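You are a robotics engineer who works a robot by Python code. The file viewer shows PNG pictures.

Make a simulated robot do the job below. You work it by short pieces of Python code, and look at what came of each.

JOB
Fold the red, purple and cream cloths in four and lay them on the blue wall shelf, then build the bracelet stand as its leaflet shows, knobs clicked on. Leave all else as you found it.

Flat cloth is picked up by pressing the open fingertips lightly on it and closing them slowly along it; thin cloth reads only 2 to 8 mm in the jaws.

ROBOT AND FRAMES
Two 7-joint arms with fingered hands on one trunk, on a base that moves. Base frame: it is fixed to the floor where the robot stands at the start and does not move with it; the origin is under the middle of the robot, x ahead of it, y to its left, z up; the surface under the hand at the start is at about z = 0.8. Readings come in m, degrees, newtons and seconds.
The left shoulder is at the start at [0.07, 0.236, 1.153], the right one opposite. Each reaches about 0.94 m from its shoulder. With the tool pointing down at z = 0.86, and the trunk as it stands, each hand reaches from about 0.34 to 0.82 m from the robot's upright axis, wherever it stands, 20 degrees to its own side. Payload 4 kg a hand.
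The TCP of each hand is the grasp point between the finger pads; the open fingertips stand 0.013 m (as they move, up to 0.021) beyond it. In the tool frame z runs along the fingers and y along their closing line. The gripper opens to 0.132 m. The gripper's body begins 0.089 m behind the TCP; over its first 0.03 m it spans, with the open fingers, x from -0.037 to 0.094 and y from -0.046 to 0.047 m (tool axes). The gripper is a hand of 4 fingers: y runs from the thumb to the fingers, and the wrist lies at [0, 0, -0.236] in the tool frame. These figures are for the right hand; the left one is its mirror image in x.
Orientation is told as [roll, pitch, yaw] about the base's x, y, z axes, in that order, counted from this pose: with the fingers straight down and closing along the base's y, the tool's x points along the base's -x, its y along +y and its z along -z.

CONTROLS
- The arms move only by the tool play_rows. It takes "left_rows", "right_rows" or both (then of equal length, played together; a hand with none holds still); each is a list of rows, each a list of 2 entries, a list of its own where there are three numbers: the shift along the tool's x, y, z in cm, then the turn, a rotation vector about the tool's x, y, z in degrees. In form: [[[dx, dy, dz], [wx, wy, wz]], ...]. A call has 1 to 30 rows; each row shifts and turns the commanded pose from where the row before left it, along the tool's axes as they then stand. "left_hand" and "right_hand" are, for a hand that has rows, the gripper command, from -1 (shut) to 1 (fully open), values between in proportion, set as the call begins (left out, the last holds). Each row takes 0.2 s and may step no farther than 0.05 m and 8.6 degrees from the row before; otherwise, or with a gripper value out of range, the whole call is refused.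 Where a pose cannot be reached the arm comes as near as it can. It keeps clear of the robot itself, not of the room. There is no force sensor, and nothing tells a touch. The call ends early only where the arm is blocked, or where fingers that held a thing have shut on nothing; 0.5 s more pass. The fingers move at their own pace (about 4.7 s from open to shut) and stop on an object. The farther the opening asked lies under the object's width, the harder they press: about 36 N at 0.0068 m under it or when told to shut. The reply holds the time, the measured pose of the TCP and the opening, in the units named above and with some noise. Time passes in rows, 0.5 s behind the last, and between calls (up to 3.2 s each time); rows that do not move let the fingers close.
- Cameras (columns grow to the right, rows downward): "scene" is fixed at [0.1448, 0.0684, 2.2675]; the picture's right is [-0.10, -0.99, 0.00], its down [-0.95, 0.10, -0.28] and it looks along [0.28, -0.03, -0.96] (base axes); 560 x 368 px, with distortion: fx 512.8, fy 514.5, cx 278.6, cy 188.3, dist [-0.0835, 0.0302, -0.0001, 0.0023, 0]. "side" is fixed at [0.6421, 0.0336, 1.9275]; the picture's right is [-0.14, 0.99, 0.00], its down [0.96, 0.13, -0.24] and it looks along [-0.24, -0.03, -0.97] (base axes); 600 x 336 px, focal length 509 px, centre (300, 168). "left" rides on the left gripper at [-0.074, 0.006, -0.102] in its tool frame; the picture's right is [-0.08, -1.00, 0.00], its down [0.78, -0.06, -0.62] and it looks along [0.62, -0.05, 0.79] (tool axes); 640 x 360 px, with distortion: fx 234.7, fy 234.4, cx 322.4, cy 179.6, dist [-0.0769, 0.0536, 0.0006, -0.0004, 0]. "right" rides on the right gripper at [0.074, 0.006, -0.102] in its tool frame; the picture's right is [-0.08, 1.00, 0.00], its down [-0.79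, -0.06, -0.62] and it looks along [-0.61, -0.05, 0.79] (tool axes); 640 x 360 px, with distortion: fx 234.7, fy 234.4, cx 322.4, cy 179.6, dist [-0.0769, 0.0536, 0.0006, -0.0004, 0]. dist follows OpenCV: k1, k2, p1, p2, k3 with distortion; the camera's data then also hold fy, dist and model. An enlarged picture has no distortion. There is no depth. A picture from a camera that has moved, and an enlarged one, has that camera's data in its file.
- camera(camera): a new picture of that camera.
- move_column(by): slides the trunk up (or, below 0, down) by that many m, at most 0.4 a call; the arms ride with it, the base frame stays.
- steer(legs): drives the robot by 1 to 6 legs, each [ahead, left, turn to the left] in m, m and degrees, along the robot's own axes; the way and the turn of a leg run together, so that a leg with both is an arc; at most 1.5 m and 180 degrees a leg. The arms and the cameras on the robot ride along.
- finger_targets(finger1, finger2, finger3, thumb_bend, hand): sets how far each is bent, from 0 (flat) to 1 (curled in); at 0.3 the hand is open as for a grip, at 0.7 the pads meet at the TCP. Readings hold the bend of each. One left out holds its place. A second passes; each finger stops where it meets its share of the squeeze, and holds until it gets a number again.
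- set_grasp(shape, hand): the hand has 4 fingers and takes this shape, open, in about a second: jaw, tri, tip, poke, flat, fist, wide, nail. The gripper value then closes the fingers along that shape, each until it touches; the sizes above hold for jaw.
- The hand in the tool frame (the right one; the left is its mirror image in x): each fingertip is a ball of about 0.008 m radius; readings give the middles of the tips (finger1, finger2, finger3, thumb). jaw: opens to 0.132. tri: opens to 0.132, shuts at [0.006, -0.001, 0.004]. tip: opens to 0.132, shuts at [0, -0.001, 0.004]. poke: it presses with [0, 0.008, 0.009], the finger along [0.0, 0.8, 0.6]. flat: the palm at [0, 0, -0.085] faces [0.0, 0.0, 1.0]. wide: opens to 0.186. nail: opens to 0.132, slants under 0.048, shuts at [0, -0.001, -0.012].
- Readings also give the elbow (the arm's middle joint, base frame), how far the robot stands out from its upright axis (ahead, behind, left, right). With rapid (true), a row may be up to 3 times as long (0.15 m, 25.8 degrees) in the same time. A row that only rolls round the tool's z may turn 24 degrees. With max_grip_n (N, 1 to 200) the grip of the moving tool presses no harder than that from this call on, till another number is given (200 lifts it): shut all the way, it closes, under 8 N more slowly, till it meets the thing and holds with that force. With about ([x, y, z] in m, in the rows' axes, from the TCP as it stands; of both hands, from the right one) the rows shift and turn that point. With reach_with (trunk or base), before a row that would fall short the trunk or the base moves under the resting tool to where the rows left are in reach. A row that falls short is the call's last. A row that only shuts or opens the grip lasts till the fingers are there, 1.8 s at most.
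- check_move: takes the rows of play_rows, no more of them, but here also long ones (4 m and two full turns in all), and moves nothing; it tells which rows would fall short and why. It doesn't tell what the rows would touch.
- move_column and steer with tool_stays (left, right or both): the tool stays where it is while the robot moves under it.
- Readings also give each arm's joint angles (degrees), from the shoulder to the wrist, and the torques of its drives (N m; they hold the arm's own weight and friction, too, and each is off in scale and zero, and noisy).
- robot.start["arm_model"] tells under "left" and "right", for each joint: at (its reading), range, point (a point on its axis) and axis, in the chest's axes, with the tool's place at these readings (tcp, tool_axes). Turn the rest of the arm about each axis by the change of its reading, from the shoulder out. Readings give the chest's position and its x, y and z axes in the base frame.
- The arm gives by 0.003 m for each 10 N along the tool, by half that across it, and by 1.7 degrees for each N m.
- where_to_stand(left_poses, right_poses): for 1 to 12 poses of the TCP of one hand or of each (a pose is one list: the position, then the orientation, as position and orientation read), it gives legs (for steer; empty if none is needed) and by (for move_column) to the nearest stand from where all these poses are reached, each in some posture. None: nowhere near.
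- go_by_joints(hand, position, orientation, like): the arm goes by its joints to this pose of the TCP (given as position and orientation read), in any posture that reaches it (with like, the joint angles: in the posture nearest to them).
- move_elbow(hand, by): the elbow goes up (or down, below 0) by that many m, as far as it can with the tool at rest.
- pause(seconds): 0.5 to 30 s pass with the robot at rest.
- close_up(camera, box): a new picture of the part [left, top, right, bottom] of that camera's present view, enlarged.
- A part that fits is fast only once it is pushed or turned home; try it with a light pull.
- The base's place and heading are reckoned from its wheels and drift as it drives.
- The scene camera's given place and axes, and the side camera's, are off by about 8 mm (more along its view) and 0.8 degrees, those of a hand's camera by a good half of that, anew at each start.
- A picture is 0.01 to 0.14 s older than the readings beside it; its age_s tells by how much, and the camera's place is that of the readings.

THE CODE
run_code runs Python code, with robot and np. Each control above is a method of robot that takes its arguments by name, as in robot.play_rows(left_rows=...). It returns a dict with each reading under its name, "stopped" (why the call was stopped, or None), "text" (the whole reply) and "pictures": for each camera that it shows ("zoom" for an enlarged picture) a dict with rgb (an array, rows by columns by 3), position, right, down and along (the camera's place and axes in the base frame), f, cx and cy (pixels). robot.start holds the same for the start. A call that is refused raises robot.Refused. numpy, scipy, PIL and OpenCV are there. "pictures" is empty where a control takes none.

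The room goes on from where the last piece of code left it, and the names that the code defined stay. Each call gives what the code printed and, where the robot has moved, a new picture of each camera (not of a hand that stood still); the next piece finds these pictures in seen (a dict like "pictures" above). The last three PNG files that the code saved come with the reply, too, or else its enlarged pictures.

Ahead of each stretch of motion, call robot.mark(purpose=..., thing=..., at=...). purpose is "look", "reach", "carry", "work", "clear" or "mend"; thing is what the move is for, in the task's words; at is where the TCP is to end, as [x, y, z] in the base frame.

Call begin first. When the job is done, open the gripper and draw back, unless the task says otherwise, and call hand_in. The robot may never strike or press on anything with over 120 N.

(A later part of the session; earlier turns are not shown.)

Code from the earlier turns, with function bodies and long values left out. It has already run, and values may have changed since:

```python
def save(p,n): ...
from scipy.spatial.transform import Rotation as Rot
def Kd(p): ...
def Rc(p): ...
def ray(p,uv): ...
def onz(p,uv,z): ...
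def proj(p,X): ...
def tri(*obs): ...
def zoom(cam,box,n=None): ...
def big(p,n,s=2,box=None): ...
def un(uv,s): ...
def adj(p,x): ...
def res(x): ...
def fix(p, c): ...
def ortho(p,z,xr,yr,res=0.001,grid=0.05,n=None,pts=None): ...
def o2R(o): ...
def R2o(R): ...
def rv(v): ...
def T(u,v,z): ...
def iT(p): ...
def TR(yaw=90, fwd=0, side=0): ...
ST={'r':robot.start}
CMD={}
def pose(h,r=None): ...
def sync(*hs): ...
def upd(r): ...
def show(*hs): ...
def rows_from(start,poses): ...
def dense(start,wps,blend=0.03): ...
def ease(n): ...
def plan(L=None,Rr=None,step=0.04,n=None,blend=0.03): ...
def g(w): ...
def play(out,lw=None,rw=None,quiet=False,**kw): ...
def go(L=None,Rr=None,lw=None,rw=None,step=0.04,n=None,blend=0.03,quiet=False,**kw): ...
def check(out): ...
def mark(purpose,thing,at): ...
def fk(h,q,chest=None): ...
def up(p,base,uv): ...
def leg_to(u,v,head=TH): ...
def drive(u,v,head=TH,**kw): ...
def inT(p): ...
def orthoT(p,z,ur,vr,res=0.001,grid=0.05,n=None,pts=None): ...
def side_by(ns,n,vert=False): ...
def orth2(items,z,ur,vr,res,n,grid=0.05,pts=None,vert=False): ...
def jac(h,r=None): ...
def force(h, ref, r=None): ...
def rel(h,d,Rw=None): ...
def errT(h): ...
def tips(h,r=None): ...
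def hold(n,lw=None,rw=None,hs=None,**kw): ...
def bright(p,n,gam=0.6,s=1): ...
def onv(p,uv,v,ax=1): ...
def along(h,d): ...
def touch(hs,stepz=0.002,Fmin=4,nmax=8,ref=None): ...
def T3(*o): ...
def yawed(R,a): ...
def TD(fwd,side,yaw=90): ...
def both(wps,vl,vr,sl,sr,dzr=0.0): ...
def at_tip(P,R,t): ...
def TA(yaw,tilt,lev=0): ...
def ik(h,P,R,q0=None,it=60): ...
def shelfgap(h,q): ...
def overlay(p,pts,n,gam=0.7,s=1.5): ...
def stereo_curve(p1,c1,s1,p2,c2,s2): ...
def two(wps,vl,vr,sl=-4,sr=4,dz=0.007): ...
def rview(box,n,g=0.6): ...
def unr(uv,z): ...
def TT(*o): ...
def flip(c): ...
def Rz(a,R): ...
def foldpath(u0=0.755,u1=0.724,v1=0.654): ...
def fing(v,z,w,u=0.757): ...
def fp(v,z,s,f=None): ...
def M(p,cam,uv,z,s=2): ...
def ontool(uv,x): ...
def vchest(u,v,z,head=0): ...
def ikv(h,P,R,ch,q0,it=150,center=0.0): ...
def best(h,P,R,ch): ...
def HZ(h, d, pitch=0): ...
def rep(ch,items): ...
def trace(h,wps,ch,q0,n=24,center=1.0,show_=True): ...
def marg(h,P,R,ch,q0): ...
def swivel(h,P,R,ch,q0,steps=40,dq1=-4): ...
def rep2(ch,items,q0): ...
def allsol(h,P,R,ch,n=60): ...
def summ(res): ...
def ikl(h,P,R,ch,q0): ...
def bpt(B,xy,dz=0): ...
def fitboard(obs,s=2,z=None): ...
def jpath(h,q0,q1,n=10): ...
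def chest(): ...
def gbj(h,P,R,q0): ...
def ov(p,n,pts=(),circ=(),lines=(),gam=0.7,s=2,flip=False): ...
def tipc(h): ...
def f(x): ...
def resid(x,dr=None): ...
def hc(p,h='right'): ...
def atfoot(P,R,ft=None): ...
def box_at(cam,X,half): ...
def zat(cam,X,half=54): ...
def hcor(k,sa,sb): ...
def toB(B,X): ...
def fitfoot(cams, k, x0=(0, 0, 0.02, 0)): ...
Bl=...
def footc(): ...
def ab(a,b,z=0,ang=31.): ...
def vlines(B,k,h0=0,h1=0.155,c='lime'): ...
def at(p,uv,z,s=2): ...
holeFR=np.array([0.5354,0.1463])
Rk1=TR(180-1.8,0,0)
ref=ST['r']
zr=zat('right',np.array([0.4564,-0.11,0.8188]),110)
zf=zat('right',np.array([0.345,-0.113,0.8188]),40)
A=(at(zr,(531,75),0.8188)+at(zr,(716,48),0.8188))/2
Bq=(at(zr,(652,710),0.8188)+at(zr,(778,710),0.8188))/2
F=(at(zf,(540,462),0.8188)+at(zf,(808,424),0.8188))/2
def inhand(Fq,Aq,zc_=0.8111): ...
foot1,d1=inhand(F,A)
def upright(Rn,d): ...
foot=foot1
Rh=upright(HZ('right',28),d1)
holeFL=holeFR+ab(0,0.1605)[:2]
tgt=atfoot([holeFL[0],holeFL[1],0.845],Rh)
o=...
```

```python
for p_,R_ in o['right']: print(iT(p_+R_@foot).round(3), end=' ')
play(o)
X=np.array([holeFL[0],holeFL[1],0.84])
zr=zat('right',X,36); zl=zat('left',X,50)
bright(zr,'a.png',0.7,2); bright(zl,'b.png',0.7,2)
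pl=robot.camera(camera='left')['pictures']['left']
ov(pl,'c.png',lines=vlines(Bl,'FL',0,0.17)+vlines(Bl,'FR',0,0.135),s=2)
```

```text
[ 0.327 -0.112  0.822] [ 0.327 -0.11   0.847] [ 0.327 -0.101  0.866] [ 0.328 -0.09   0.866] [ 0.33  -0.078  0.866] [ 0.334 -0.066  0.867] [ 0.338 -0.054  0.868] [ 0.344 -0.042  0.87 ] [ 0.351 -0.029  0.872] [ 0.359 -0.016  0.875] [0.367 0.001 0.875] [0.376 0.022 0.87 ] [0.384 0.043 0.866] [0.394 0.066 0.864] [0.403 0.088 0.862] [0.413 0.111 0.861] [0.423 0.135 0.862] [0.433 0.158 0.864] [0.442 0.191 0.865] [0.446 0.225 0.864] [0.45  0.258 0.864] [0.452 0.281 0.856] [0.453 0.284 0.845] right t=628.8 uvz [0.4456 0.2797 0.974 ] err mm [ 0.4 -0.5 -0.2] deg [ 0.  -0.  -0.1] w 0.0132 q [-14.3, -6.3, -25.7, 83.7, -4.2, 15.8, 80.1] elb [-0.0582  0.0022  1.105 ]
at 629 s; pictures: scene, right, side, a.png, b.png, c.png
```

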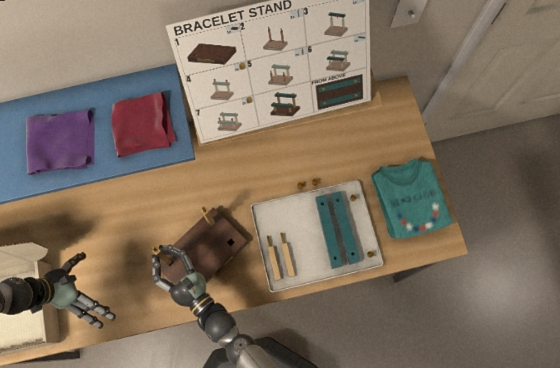

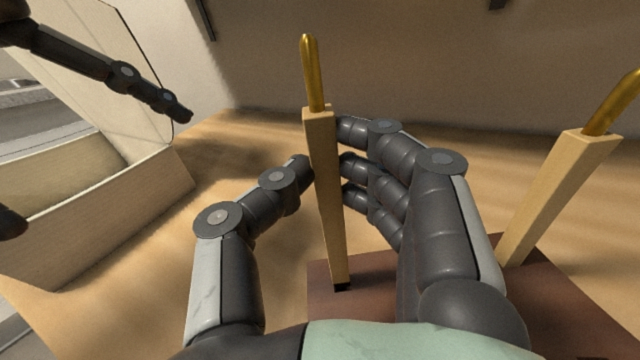

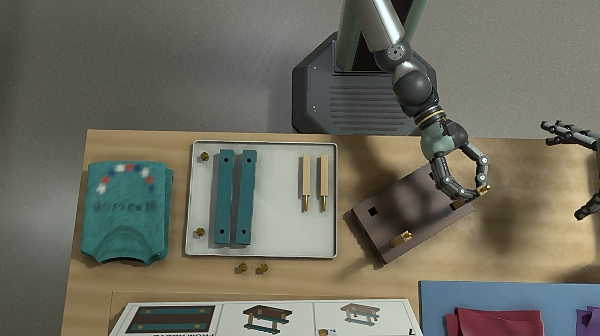

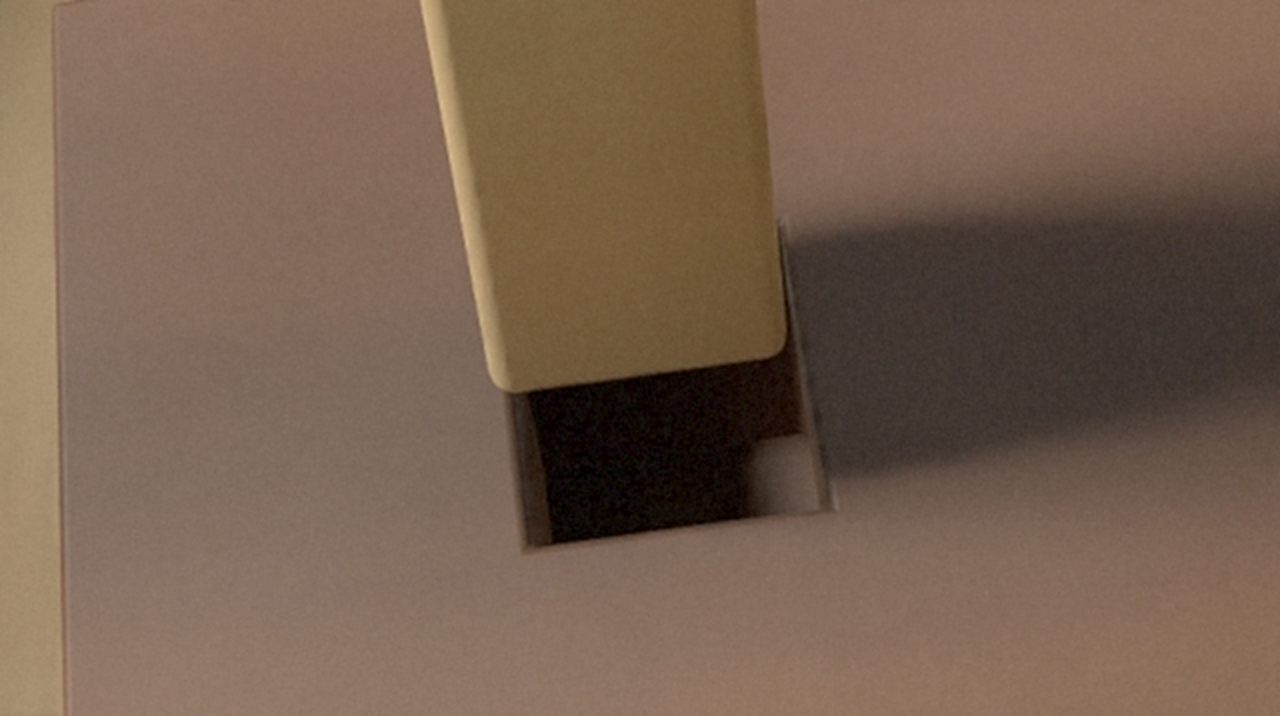

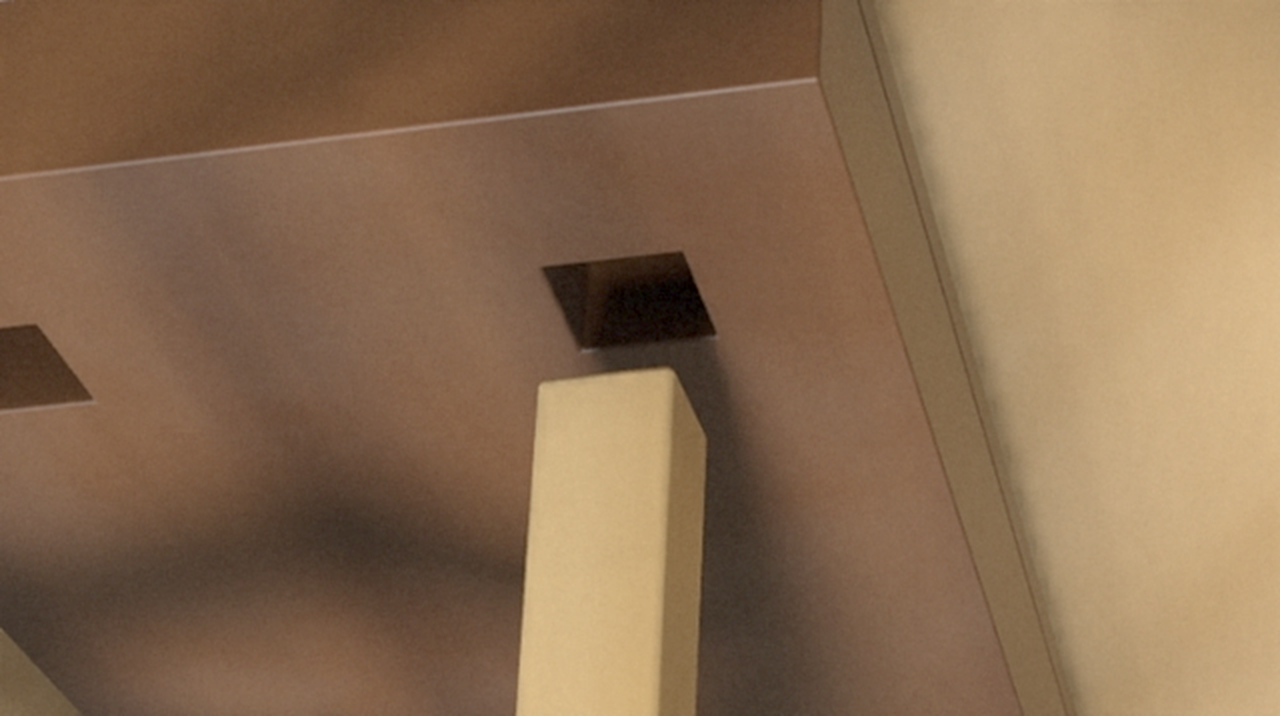

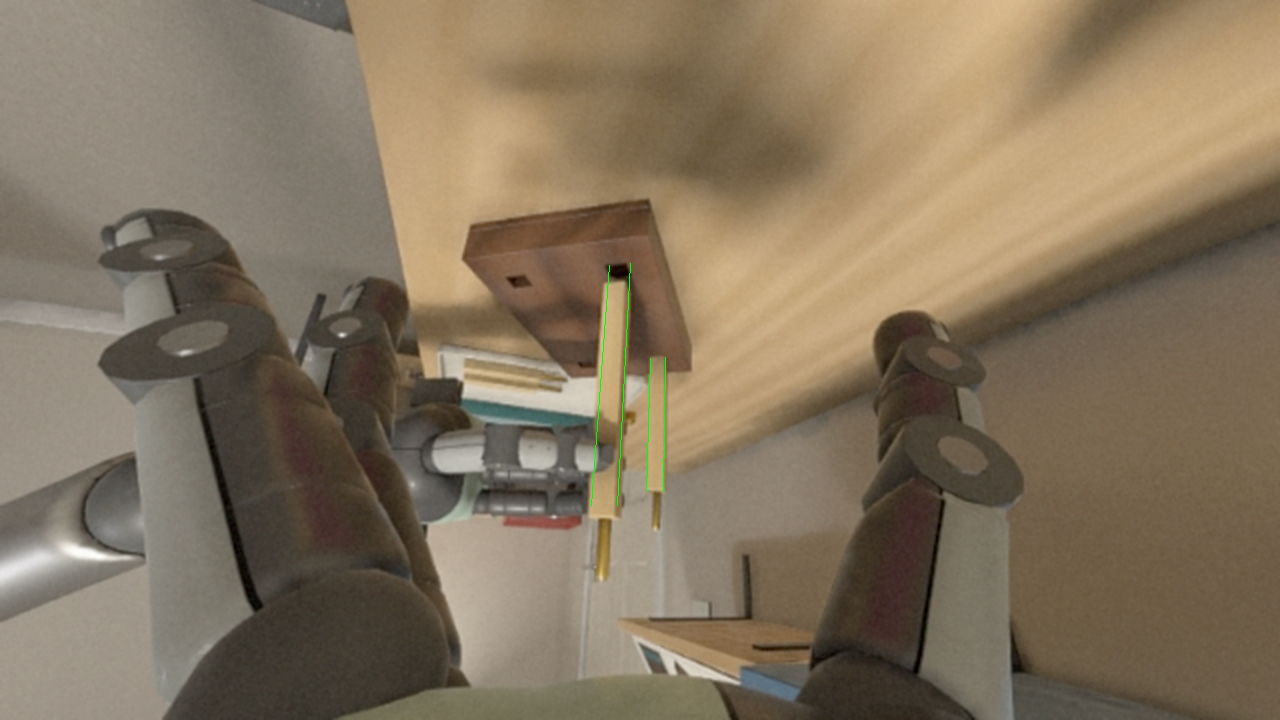

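```python
Br=fitboard([(zr,hcor('FL',-1,1),(523,552)),(zr,hcor('FL',-1,-1),(838,512)),(zr,hcor('FL',1,-1),(788,215)),(zr,'cFL',(53,5))],z=0.8345)
Bl=fitboard([(zl,hcor('FL',-1,1),(540,266)),(zl,hcor('FL',1,1),(684,251)),(zl,hcor('FL',1,-1),(718,337)),(zl,hcor('FL',-1,-1),(581,352)),(zl,'cFL',(818,78)),(zl,hcor('NL',1,1),(38,324)),(zl,hcor('NL',1,-1),(95,402))],z=0.8301)
x=fitfoot([(zr,Br,[(-1,1,(494,396)),(-1,-1,(790,354))]),(zl,Bl,[(-1,1,(538,382)),(1,1,(672,366)),(1,-1,(708,437))])],'FL')
```

```text
board [ 0.4583  0.1942  0.8345 31.919 ] rms px 1.48 {'FL': [0.4498, 0.2834], 'FR': [0.5346, 0.1472], 'NL': [0.3819, 0.2411], 'NR': [0.4667, 0.1049]}
board [ 0.457   0.1929  0.8301 31.0337] rms px 0.75 {'FL': [0.4499, 0.2823], 'FR': [0.5326, 0.1448], 'NL': [0.3814, 0.241], 'NR': [0.4641, 0.1036]}
foot a,b,z mm [ 0.2   0.84 15.54] yaw 0.9 res mm [ 0.37 -0.2  -0.17 -0.25  0.13 -0.37 -0.24 -0.18 -0.39  0.27]
at 629 s; pictures: none, as the robot has not moved
```

```python
mark('work','second long post',atfoot(footc()+[0,0,-0.040],Rh)[0])
Rh=Rz(-0.7,Rh)
go(Rr=[atfoot(footc()+ab(-0.0002,-0.0008,-0.0130),Rh)],n=2)
ref=ST['r']
X=np.array([holeFL[0]-0.002,holeFL[1],0.834])
zr=zat('right',X,30); zl=zat('left',X,40)
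bright(zr,'a.png',0.7,2); bright(zl,'b.png',0.7,2)
```

```text
right t=629.7 uvz [0.4457 0.2792 0.9609] err mm [ 0.4 -0.3 -0.3] deg [-0.1  0.1  0.2] w 0.0132 q [-13.7, -6.7, -25.3, 80.8, -4.1, 17.8, 79.9] elb [-0.0539  0.0046  1.1049]
at 630 s; pictures: scene, right, side, a.png, b.png
```

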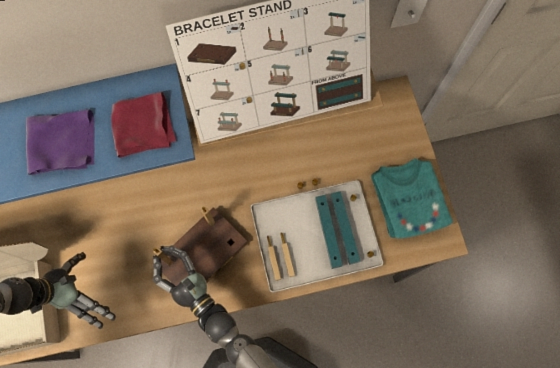

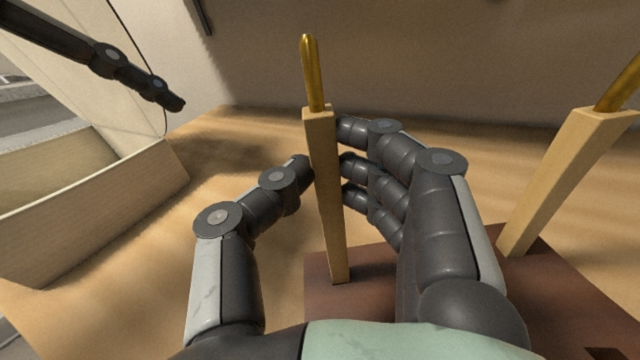

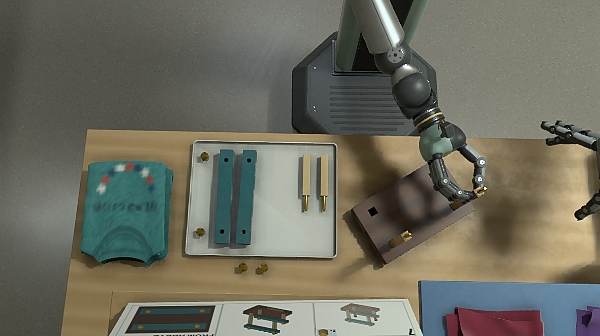

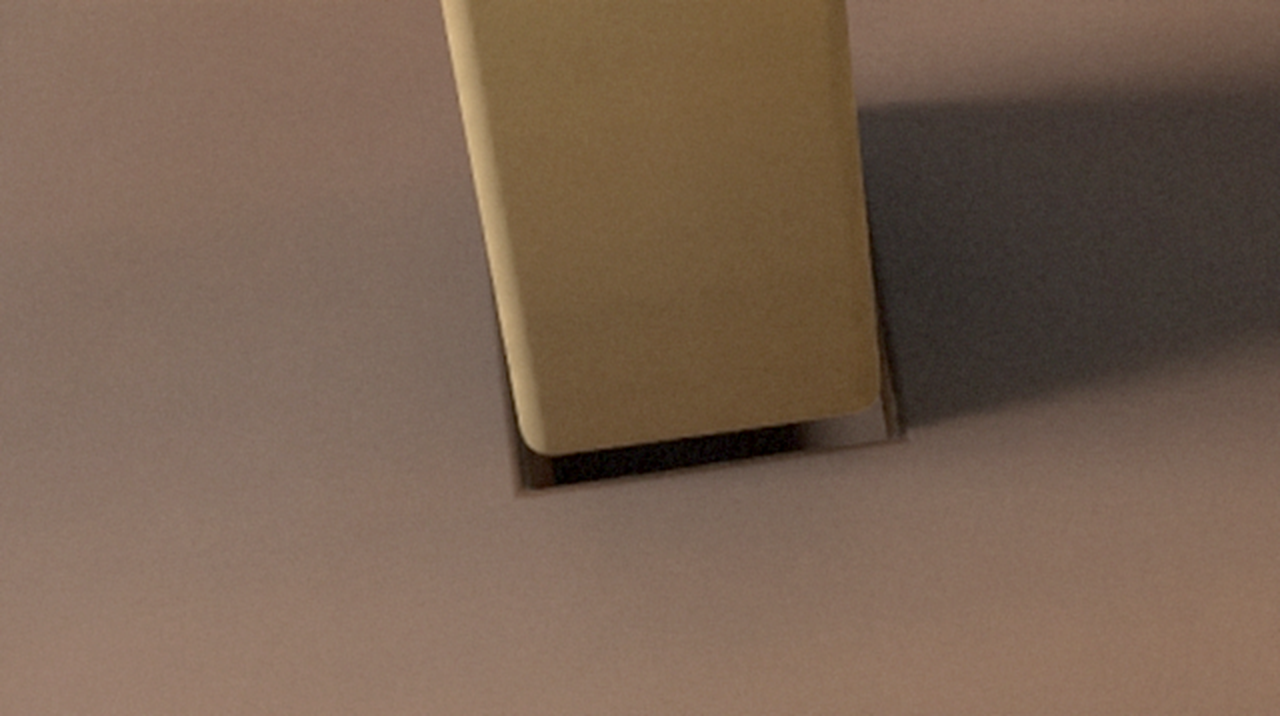

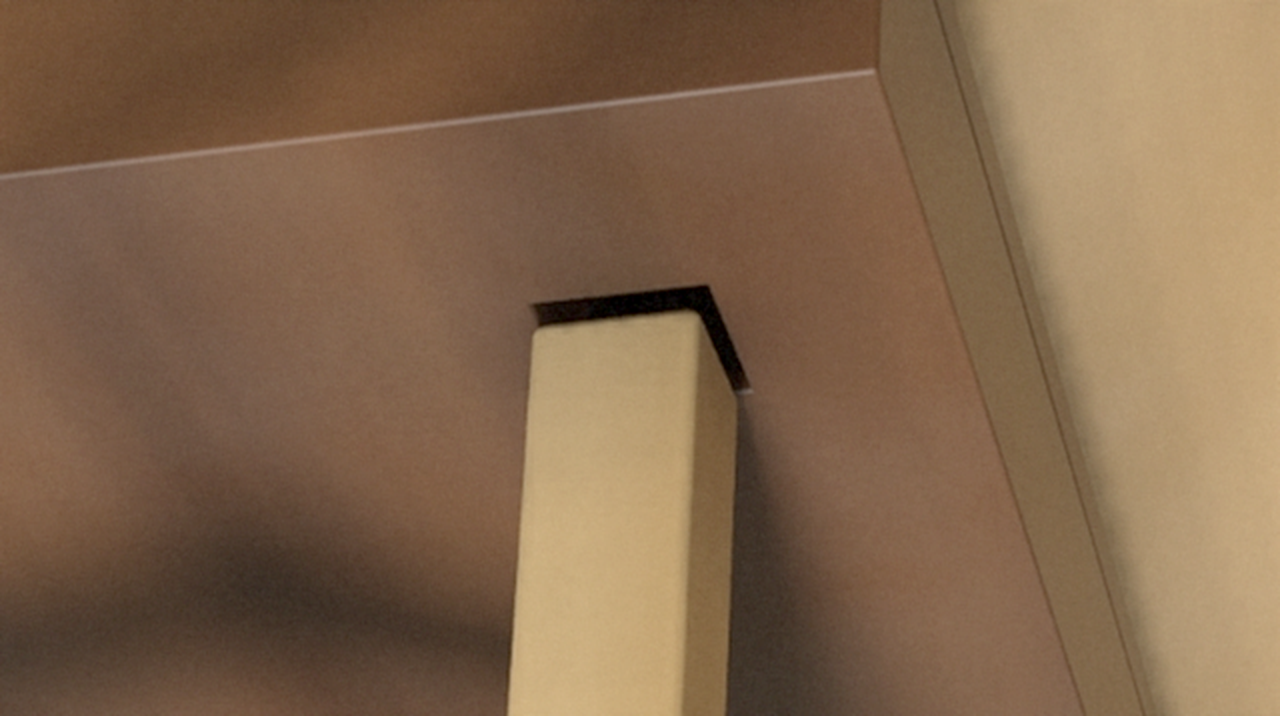

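```python
f2=footc()+ab(0.0002,-0.0001,0)
go(Rr=[atfoot(f2+[0,0,-0.008],Rh)],n=2); Fz=force('right',ref);print(Fz.round(1))
if Fz[2]<4:
    go(Rr=[atfoot(f2+[0,0,-0.033],Rh)],n=5); print(force('right',ref).round(1))
pl=robot.camera(camera='left')['pictures']['left']
zl2=zat('left',np.array([0.49,0.21,0.92]),150)
ov(zl2,'c.png',lines=vlines(Bl,'FL',0,0.134)+vlines(Bl,'FR',0,0.134),s=2)
```

```text
right t=630.5 uvz [0.4453 0.2795 0.9522] err mm [-0.3 -0.  -1. ] deg [-0.1  0.1  0.1] w 0.0132 q [-13.1, -6.9, -25.2, 78.8, -4.2, 19.2, 80.0] elb [-0.0506  0.0062  1.104 ]
[-1.6 -0.6 -0.4]
right t=631.8 uvz [0.4457 0.2798 0.9331] err mm [0.1 0.2 4.9] deg [ 0.2 -0.3  0.1] w 0.0132 q [-11.1, -7.4, -24.7, 73.1, -4.5, 23.5, 80.0] elb [-0.0383  0.0087  1.103 ]
[-2.8 -1.2  9.3]
at 632 s; pictures: scene, right, side, c.png
```

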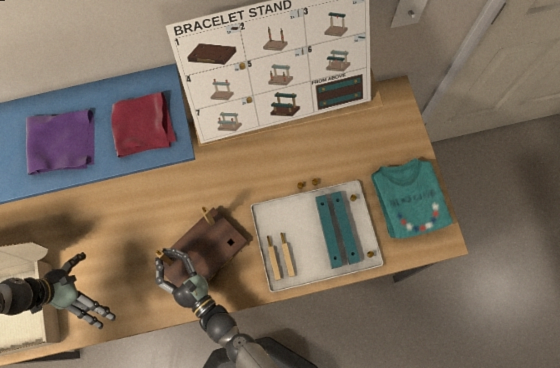

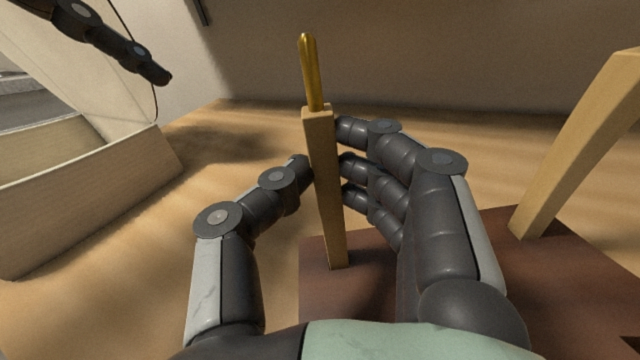

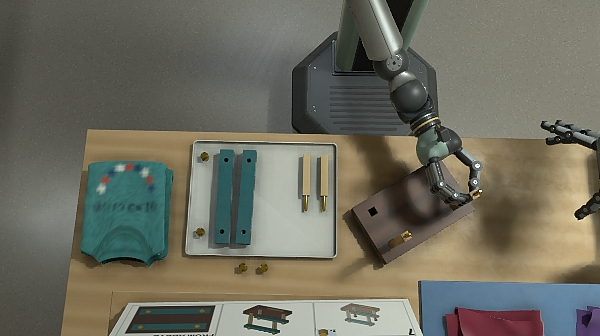

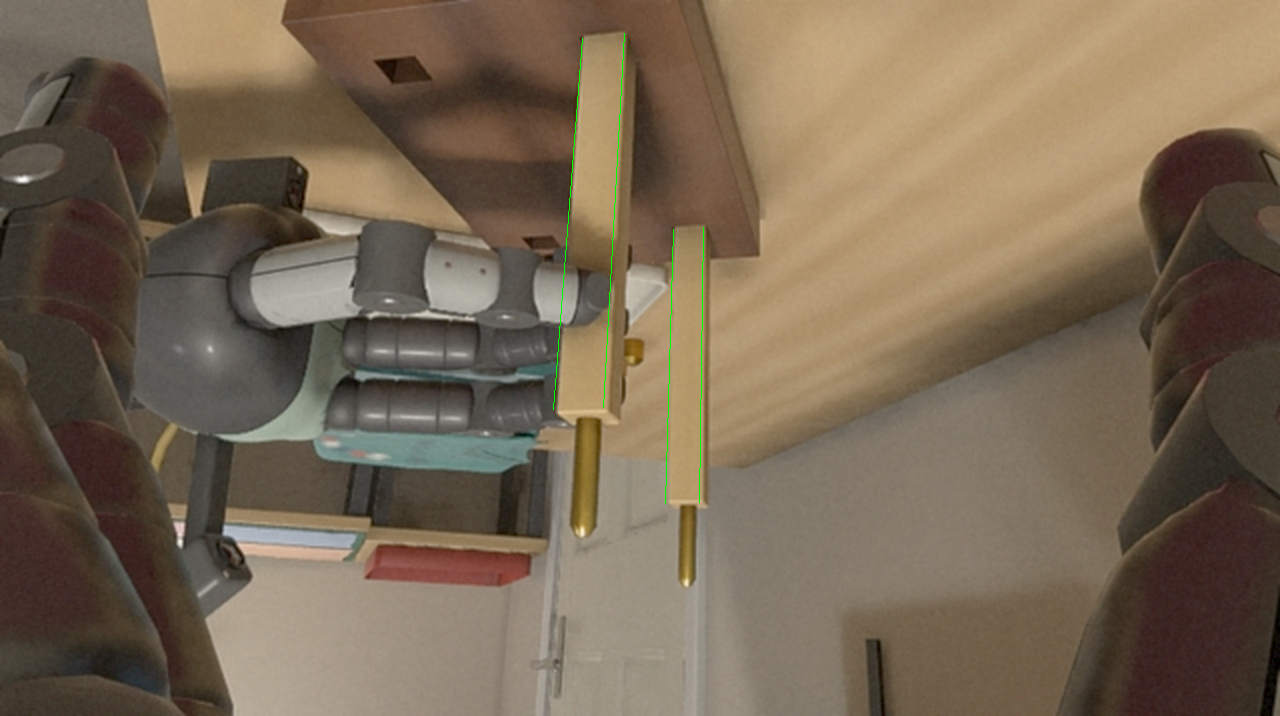

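```python
qn=np.array(ST['r']['right_joint angles']) if 'right_joint angles' in ST['r'] else None
print([k for k in ST['r'].keys()])
ch=chest()
for Ps,Rs in [((0.39,0.245,0.945),HZ('right',28)),((0.37,0.10,0.95),HZ('right',14,45)),((0.38,0.0,0.93),HZ('right',7,80))]:
    q0,e,m,_=ikv('right',T(*Ps),Rs,ch,qn); print('start',Ps,q0.round(),round(e,4),m)
    q1,e,m,_=ikv('right',T(0.431,-0.169,0.89),TR(0,0,0),ch,[64,44,-107,66,-51,-4,24]); print(q1.round(),e,m)
    jpath('right',q0,q1)
```

```text
['stopped', 'text', 'time_s', 'left_position', 'left_orientation', 'left_gripper_width', 'left_shape', 'left_bend', 'left_fingertips', 'left_joint angles', 'left_joint torques', 'left_elbow', 'right_position', 'right_orientation', 'right_gripper_width', 'right_shape', 'right_bend', 'right_fingertips', 'right_joint angles', 'right_joint torques', 'right_elbow', "right joints allow a turn about the tool's z of", 'trunk travel left (down, up)', 'robot x, y, heading', 'stands out', 'chest position', 'chest axes', 'pictures']
start (0.39, 0.245, 0.945) [-20.  -1. -25.  85.  -5.  22.  78.] 0.0 21.50236600509802
[  70.   50. -105.   81.  -58.   -8.   31.] 6.439746748299039e-07 25.638208126801793
   0.0 tcp [0.39 0.24 0.95] z [ 0.9  0.5 -0. ] cam [0.29 0.19 1.03] j5 [0.12 0.09 0.97] elb [-0.1  -0.02  1.11]
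   0.1 tcp [0.4  0.31 0.98] z [0.7 0.7 0.1] cam [0.3  0.24 1.06] j5 [0.17 0.1  0.99] elb [-0.04 -0.05  1.1 ]
   0.2 tcp [0.38 0.35 0.99] z [0.5 0.8 0. ] cam [0.29 0.28 1.07] j5 [0.21 0.09 1.  ] elb [ 0.01 -0.08  1.1 ]
   0.3 tcp [0.36 0.37 0.98] z [ 0.4  0.9 -0.1] cam [0.28 0.29 1.06] j5 [0.25 0.08 1.02] elb [ 0.06 -0.11  1.11]
   0.4 tcp [0.35 0.36 0.96] z [ 0.2  1.  -0.2] cam [0.27 0.28 1.04] j5 [0.29 0.06 1.04] elb [ 0.11 -0.14  1.13]
   0.5 tcp [0.34 0.32 0.92] z [ 0.1  0.9 -0.4] cam [0.26 0.25 1.01] j5 [0.32 0.04 1.06] elb [ 0.15 -0.16  1.15]
   0.6 tcp [0.35 0.25 0.89] z [-0.   0.8 -0.6] cam [0.27 0.19 0.98] j5 [0.35 0.   1.08] elb [ 0.18 -0.19  1.19]
   0.7 tcp [0.37 0.17 0.86] z [-0.   0.6 -0.8] cam [0.29 0.11 0.96] j5 [ 0.38 -0.03  1.1 ] elb [ 0.21 -0.22  1.23]
   0.8 tcp [0.4  0.06 0.85] z [-0.   0.4 -0.9] cam [0.31 0.02 0.96] j5 [ 0.41 -0.08  1.13] elb [ 0.22 -0.24  1.27]
   0.9 tcp [ 0.42 -0.05  0.86] z [-0.   0.2 -1. ] cam [ 0.33 -0.07  0.97] j5 [ 0.43 -0.13  1.17] elb [ 0.23 -0.27  1.31]
   1.0 tcp [ 0.43 -0.17  0.89] z [ 0.  0. -1.] cam [ 0.34 -0.17  1.  ] j5 [ 0.44 -0.18  1.2 ] elb [ 0.23 -0.29  1.35]
start (0.37, 0.1, 0.95) [-29.  -4. -18. 121.  12. -47.  72.] 0.0 19.003895642762995
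[  70.   50. -105.   81.  -58.   -8.   31.] 6.439746748299039e-07 25.638208126801793
   0.0 tcp [0.37 0.1  0.95] z [ 0.7  0.2 -0.7] cam [0.36 0.1  1.09] j5 [0.13 0.06 1.12] elb [-0.14 -0.01  1.13]
   0.1 tcp [0.41 0.19 1.  ] z [ 0.7  0.4 -0.6] cam [0.37 0.19 1.13] j5 [0.17 0.08 1.12] elb [-0.09 -0.04  1.11]
   0.2 tcp [0.42 0.27 1.03] z [ 0.7  0.5 -0.5] cam [0.35 0.26 1.15] j5 [0.2  0.09 1.12] elb [-0.03 -0.07  1.1 ]
   0.3 tcp [0.41 0.32 1.03] z [ 0.6  0.7 -0.4] cam [0.32 0.31 1.14] j5 [0.22 0.1  1.12] elb [ 0.02 -0.1   1.1 ]
   0.4 tcp [0.39 0.35 1.01] z [ 0.5  0.7 -0.5] cam [0.29 0.32 1.11] j5 [0.25 0.1  1.12] elb [ 0.08 -0.13  1.12]
   0.5 tcp [0.37 0.33 0.97] z [ 0.3  0.7 -0.6] cam [0.27 0.3  1.06] j5 [0.28 0.08 1.12] elb [ 0.13 -0.16  1.14]
   0.6 tcp [0.37 0.28 0.92] z [ 0.2  0.7 -0.7] cam [0.27 0.24 1.01] j5 [0.31 0.05 1.12] elb [ 0.17 -0.19  1.18]
   0.7 tcp [0.39 0.2  0.88] z [ 0.2  0.5 -0.8] cam [0.28 0.16 0.97] j5 [0.35 0.01 1.13] elb [ 0.2  -0.21  1.22]
   0.8 tcp [0.41 0.09 0.86] z [ 0.1  0.4 -0.9] cam [0.31 0.05 0.95] j5 [ 0.39 -0.05  1.14] elb [ 0.22 -0.24  1.26]
   0.9 tcp [ 0.43 -0.04  0.86] z [ 0.1  0.2 -1. ] cam [ 0.33 -0.06  0.97] j5 [ 0.42 -0.11  1.17] elb [ 0.23 -0.27  1.31]
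   1.0 tcp [ 0.43 -0.17  0.89] z [ 0.  0. -1.] cam [ 0.34 -0.17  1.  ] j5 [ 0.44 -0.18  1.2 ] elb [ 0.23 -0.29  1.35]
start (0.38, 0.0, 0.93) [ -7.   2.  -9. 112.   6. -96.  86.] 0.0 19.43625746948132
[  70.   50. -105.   81.  -58.   -8.   31.] 6.439746748299039e-07 25.638208126801793
   0.0 tcp [ 0.38 -0.    0.93] z [ 0.2  0.  -1. ] cam [0.45 0.01 1.05] j5 [ 0.26 -0.01  1.14] elb [-0.01 -0.05  1.1 ]
   0.1 tcp [0.45 0.05 0.96] z [ 0.4  0.  -0.9] cam [0.48 0.09 1.09] j5 [0.29 0.02 1.16] elb [ 0.03 -0.08  1.1 ]
   0.2 tcp [0.5  0.1  0.99] z [ 0.5  0.1 -0.8] cam [0.49 0.16 1.12] j5 [0.32 0.04 1.17] elb [ 0.08 -0.1   1.11]
   0.3 tcp [0.53 0.14 1.01] z [ 0.6  0.1 -0.8] cam [0.47 0.21 1.12] j5 [0.33 0.05 1.17] elb [ 0.12 -0.13  1.13]
   0.4 tcp [0.54 0.18 1.  ] z [ 0.6  0.2 -0.7] cam [0.45 0.24 1.09] j5 [0.35 0.05 1.18] elb [ 0.15 -0.15  1.15]
   0.5 tcp [0.53 0.18 0.98] z [ 0.6  0.3 -0.7] cam [0.42 0.23 1.06] j5 [0.37 0.04 1.17] elb [ 0.18 -0.17  1.18]
   0.6 tcp [0.52 0.16 0.95] z [ 0.5  0.3 -0.8] cam [0.4  0.18 1.02] j5 [0.38 0.02 1.17] elb [ 0.21 -0.2   1.21]
   0.7 tcp [0.51 0.11 0.92] z [ 0.4  0.3 -0.9] cam [0.38 0.11 0.99] j5 [ 0.4  -0.02  1.17] elb [ 0.22 -0.22  1.25]
   0.8 tcp [0.49 0.03 0.89] z [ 0.3  0.2 -0.9] cam [0.37 0.03 0.97] j5 [ 0.42 -0.06  1.18] elb [ 0.23 -0.25  1.28]
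   0.9 tcp [ 0.47 -0.07  0.88] z [ 0.2  0.1 -1. ] cam [ 0.36 -0.07  0.98] j5 [ 0.43 -0.12  1.19] elb [ 0.23 -0.27  1.32]
   1.0 tcp [ 0.43 -0.17  0.89] z [ 0.  0. -1.] cam [ 0.34 -0.17  1.  ] j5 [ 0.44 -0.18  1.2 ] elb [ 0.23 -0.29  1.35]
at 632 s; pictures: none, as the robot has not moved
```

```python
print(ST['r']['trunk travel left (down, up)'])
def chk(W,h='right'):
    rows=rows_from(CMD[h],[(T(*P),R) for P,R in W])
    try:
        r=robot.check_move(**{h+'_rows':rows}); print(r['text'][:900])
    except robot.Refused as e: print('refused',e)
back=[((0.40,0.255,0.94),HZ('right',28))]
print('A: yaw180 pick, 121 place')
chk(back+[((0.41,0.08,0.95),HZ('right',14,45)),((0.43,-0.22,0.88),TR(180)),((0.43,-0.22,0.825),TR(180)),((0.43,-0.2,0.90),TR(175)),((0.46,0.0,1.0),TR(150)),((0.494,0.215,1.035),TR(121)),((0.494,0.215,0.985),TR(121))])
print('B: yaw180 pick, 301 place')
chk(back+[((0.41,0.08,0.95),HZ('right',14,45)),((0.43,-0.22,0.88),TR(180)),((0.43,-0.22,0.825),TR(180)),((0.43,-0.2,0.90),TR(190)),((0.46,0.0,1.0),TR(240)),((0.494,0.215,1.035),TR(301)),((0.494,0.215,0.985),TR(301))])
print('C: rows to yaw0')
chk(back+[((0.38,0.15,0.94),TR(230,0,30)),((0.39,0.05,0.92),TR(280,0,25)),((0.41,-0.06,0.90),TR(330,0,10)),((0.43,-0.17,0.88),TR(360)),((0.43,-0.17,0.825),TR(360)),((0.43,-0.16,0.90),TR(355)),((0.46,0.0,1.0),TR(330)),((0.494,0.215,1.035),TR(301)),((0.494,0.215,0.985),TR(301))])
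```

```text
[-0.924, 0.016]
A: yaw180 pick, 121 place
right hand would fall short: row 8 (row 8: the arm would meet the robot's body; short by 0.011 m and 0.0 degrees; another posture of the arm reaches the last pose; with reach_with the robot looks for a place from which the rows are in reach)
right fingertips at the last pose, as now bent (base frame): [[0.469, 0.248, 0.98], [0.454, 0.265, 0.98], [0.439, 0.283, 0.98], [0.475, 0.282, 0.982]]
B: yaw180 pick, 301 place
right hand would fall short: row 6, 7 (row 6: the arm would meet the robot's body; short by 0.055 m and 12.0 degrees; another posture of the arm reaches the last pose; with reach_with the robot looks for a place from which the rows are in reach)
right fingertips at the last pose, as now bent (base frame): [[0.459, 0.299, 0.98], [0.474, 0.281, 0.98], [0.489, 0.264, 0.98], [0.453, 0.265, 0.982]]
C: rows to yaw0
every row is in reach
right fingertips at the last pose, as now bent (base frame): [[0.459, 0.299, 0.98], [0.474, 0.281, 0.98], [0.489, 0.264, 0.98], [0.453, 0.265, 0.982]]
at 632 s; pictures: scene, side
```

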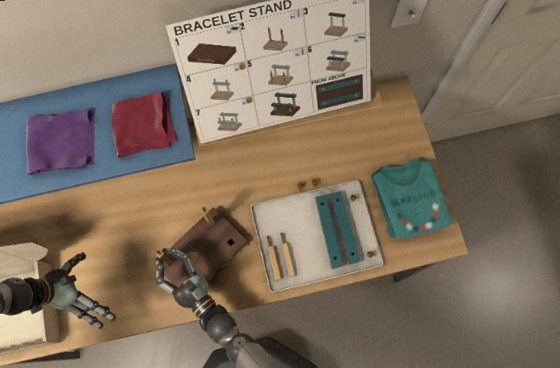

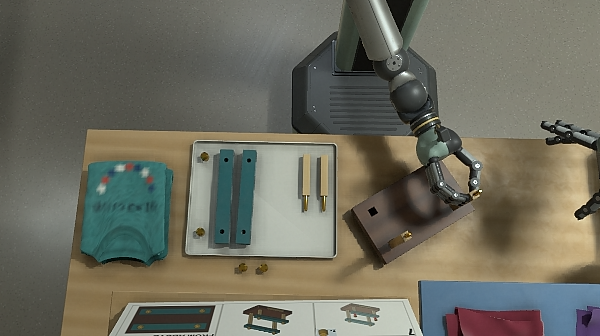

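```python
holeFL=footc()[:2].copy()
mark('clear','second long post',T(0.405,0.258,0.938))
Rb=TR(-0.5,0,0)
W=[(T(0.405,0.258,0.938),Rh),(T(0.375,0.15,0.94),TR(230,10,35)),(T(0.385,0.05,0.925),TR(280,0,25)),(T(0.405,-0.06,0.905),TR(330,0,10)),(T(0.419,-0.165,0.885),Rb),(T(0.419,-0.165,0.850),Rb)]
o=plan(Rr=W,step=0.042); print(len(o['right']))
for p_,R_ in o['right']:
    print(iT(p_).round(3),'cam',iT(p_+R_@[0.10,0,-0.11]).round(2),'knuck',iT(p_+R_@[0.03,0.07,-0.04]).round(2),iT(p_+R_@[0.0,-0.07,-0.04]).round(2))
c=check(o)
zs=zat('side',np.array([0.43,-0.19,0.825]),100); bright(zs,'a.png',0.8,2)
```

```text
32
[0.433 0.273 0.931] cam [0.34 0.22 1.03] knuck [0.43 0.19 0.96] [0.37 0.32 0.93]
[0.407 0.258 0.937] cam [0.31 0.2  1.04] knuck [0.41 0.18 0.96] [0.34 0.3  0.94]
[0.401 0.245 0.938] cam [0.32 0.19 1.05] knuck [0.41 0.16 0.97] [0.33 0.28 0.95]
[0.398 0.233 0.938] cam [0.33 0.18 1.06] knuck [0.41 0.16 0.97] [0.33 0.27 0.95]
[0.395 0.222 0.939] cam [0.34 0.17 1.07] knuck [0.42 0.15 0.98] [0.32 0.25 0.96]
[0.392 0.21  0.939] cam [0.36 0.16 1.08] knuck [0.42 0.14 0.98] [0.32 0.24 0.96]
[0.388 0.198 0.939] cam [0.37 0.16 1.08] knuck [0.43 0.13 0.98] [0.32 0.23 0.97]
[0.385 0.187 0.939] cam [0.38 0.15 1.08] knuck [0.43 0.12 0.98] [0.32 0.21 0.97]
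[0.382 0.175 0.94 ] cam [0.39 0.15 1.09] knuck [0.43 0.12 0.98] [0.32 0.2  0.98]
[0.379 0.164 0.94 ] cam [0.41 0.15 1.08] knuck [0.44 0.11 0.97] [0.32 0.18 0.98]
[0.376 0.152 0.94 ] cam [0.42 0.14 1.08] knuck [0.44 0.1  0.97] [0.32 0.17 0.99]
[0.376 0.138 0.938] cam [0.42 0.14 1.08] knuck [0.44 0.1  0.97] [0.31 0.15 0.99]
[0.378 0.124 0.936] cam [0.41 0.14 1.08] knuck [0.45 0.09 0.97] [0.31 0.13 0.98]
[0.379 0.111 0.934] cam [0.4  0.13 1.08] knuck [0.45 0.09 0.98] [0.31 0.11 0.98]
[0.38  0.098 0.932] cam [0.4  0.12 1.08] knuck [0.45 0.09 0.98] [0.31 0.09 0.97]
[0.382 0.084 0.93 ] cam [0.39 0.12 1.08] knuck [0.45 0.08 0.98] [0.31 0.07 0.97]
[0.383 0.071 0.928] cam [0.38 0.11 1.07] knuck [0.45 0.08 0.98] [0.31 0.05 0.96]
[0.384 0.058 0.926] cam [0.37 0.1  1.07] knuck [0.45 0.07 0.98] [0.31 0.03 0.96]
[0.386 0.044 0.924] cam [0.36 0.09 1.06] knuck [0.45 0.07 0.98] [0.32 0.01 0.95]
[0.389 0.029 0.921] cam [0.36 0.07 1.06] knuck [0.45 0.06 0.98] [ 0.32 -0.01  0.95]
[0.392 0.014 0.918] cam [0.35 0.06 1.05] knuck [0.44 0.06 0.97] [ 0.33 -0.03  0.95]
[ 0.394 -0.001  0.916] cam [0.34 0.04 1.05] knuck [0.44 0.05 0.97] [ 0.34 -0.05  0.94]
[ 0.397 -0.015  0.913] cam [0.34 0.03 1.04] knuck [0.43 0.04 0.97] [ 0.34 -0.07  0.94]
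[ 0.4  -0.03  0.91] cam [0.33 0.01 1.04] knuck [0.43 0.03 0.97] [ 0.35 -0.09  0.94]
[ 0.402 -0.045  0.908] cam [ 0.32 -0.01  1.03] knuck [0.42 0.02 0.96] [ 0.36 -0.11  0.94]
[ 0.405 -0.061  0.905] cam [ 0.32 -0.03  1.02] knuck [0.41 0.01 0.96] [ 0.37 -0.13  0.93]
[ 0.408 -0.084  0.901] cam [ 0.32 -0.06  1.02] knuck [ 0.41 -0.01  0.95] [ 0.38 -0.15  0.93]
[ 0.411 -0.107  0.896] cam [ 0.32 -0.09  1.01] knuck [ 0.4  -0.04  0.94] [ 0.39 -0.18  0.93]
[ 0.414 -0.131  0.891] cam [ 0.32 -0.12  1.  ] knuck [ 0.4  -0.06  0.94] [ 0.4  -0.2   0.93]
[ 0.418 -0.155  0.887] cam [ 0.32 -0.15  1.  ] knuck [ 0.39 -0.08  0.93] [ 0.41 -0.23  0.93]
[ 0.419 -0.165  0.864] cam [ 0.32 -0.16  0.97] knuck [ 0.39 -0.09  0.9 ] [ 0.42 -0.23  0.9 ]
[ 0.419 -0.165  0.85 ] cam [ 0.32 -0.16  0.96] knuck [ 0.39 -0.09  0.89] [ 0.42 -0.23  0.89]
every row is in reach
right fingertips at the last pose, as now bent (base frame): [[0.41, -0.092, 0.882], [0.432, -0.09, 0.882], [0.455, -0.087, 0.882], [0.434, -0.117, 0.884]]
at 632 s; pictures: scene, side, a.png
```

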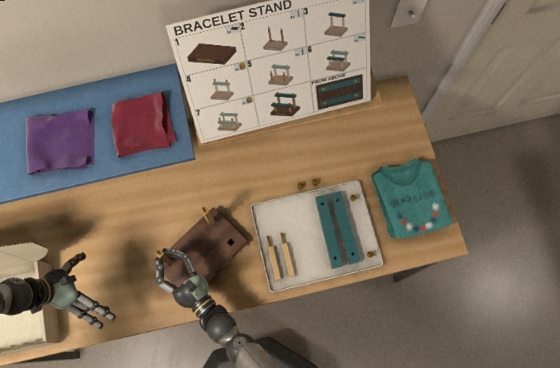

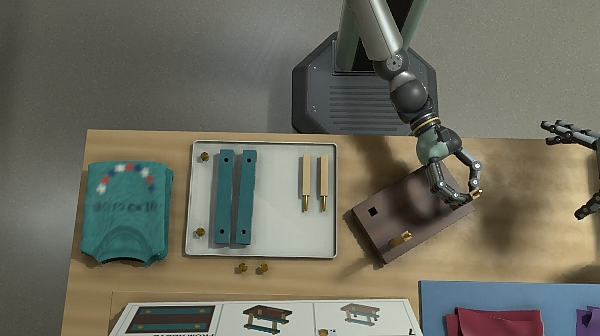

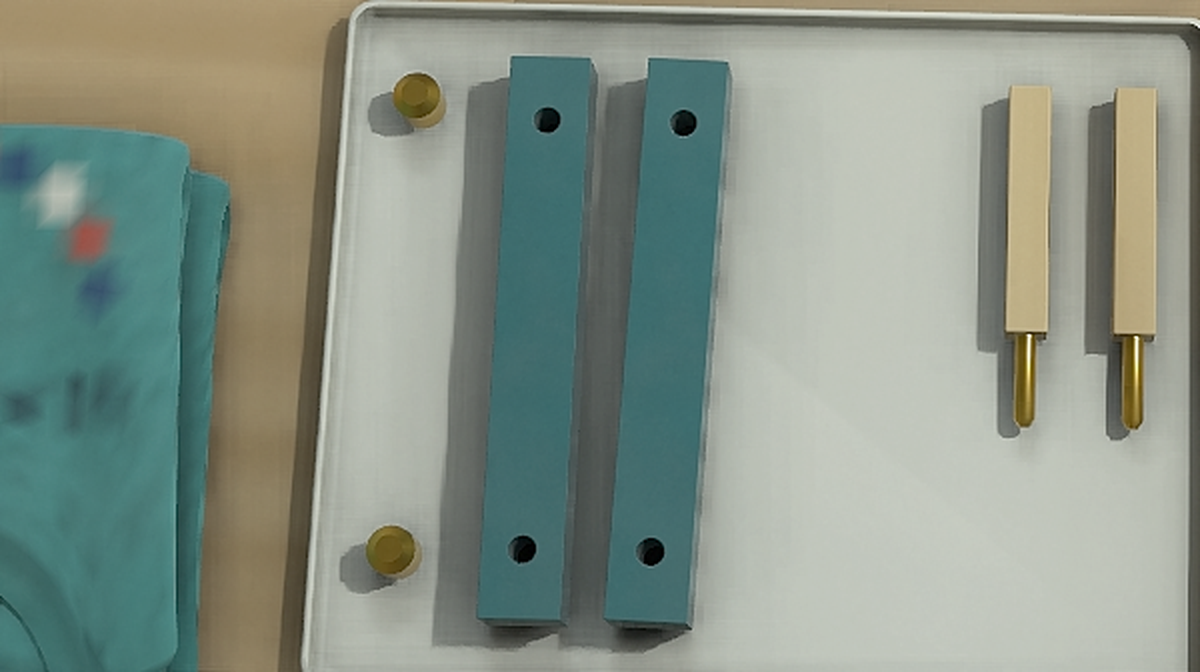

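```python
for uv in [(684,123),(651,551),(548,120),(522,549)]: print(at(zs,uv,0.825).round(4))
go(Rr=[rel('right',[0,0,0.0045])],n=1,quiet=True)
hold(3,rw=0.040)
mark('reach','first bar',T(0.419,-0.166,0.850))
W[-2]=(T(0.419,-0.166,0.885),Rb);W[-1]=(T(0.419,-0.166,0.850),Rb)
o=plan(Rr=W,step=0.044); print(len(o['right']))
play(o)
zr=zat('right',np.array([0.43,-0.18,0.825]),160); bright(zr,'a.png',0.7,2)
zl2=zat('left',np.array([0.49,0.21,0.92]),150)
ov(zl2,'c.png',lines=vlines(Bl,'FL',0,0.134)+vlines(Bl,'FR',0,0.134),s=2)
print(tips('right'))
```

```text
[ 0.3512 -0.1623  0.825 ]
[ 0.5117 -0.1671  0.825 ]
[ 0.3512 -0.2133  0.825 ]
[ 0.5119 -0.2138  0.825 ]
right t=634.0 uvz [0.4455 0.279  0.9322] err mm [-0.1 -0.5 -0.5] deg [-0.   0.2  0.2] w 0.0408 q [-11.4, -7.3, -24.7, 73.7, -4.5, 22.7, 80.0] elb [-0.0404  0.0079  1.103 ]
30
right t=641.2 uvz [ 0.4182 -0.1666  0.8504] err mm [-0.8 -0.6  0.4] deg [ 0.1  0.2 -0. ] w 0.0408 q [46.5, 48.9, -72.9, 77.1, -65.9, -22.1, 19.5] elb [ 0.1879 -0.2911  1.279 ]
[[ 0.3953 -0.1386  0.8456]
 [ 0.419  -0.1382  0.8448]
 [ 0.4417 -0.1388  0.8458]
 [ 0.4169 -0.1955  0.8479]]
at 641 s; pictures: scene, right, side, a.png, c.png
```

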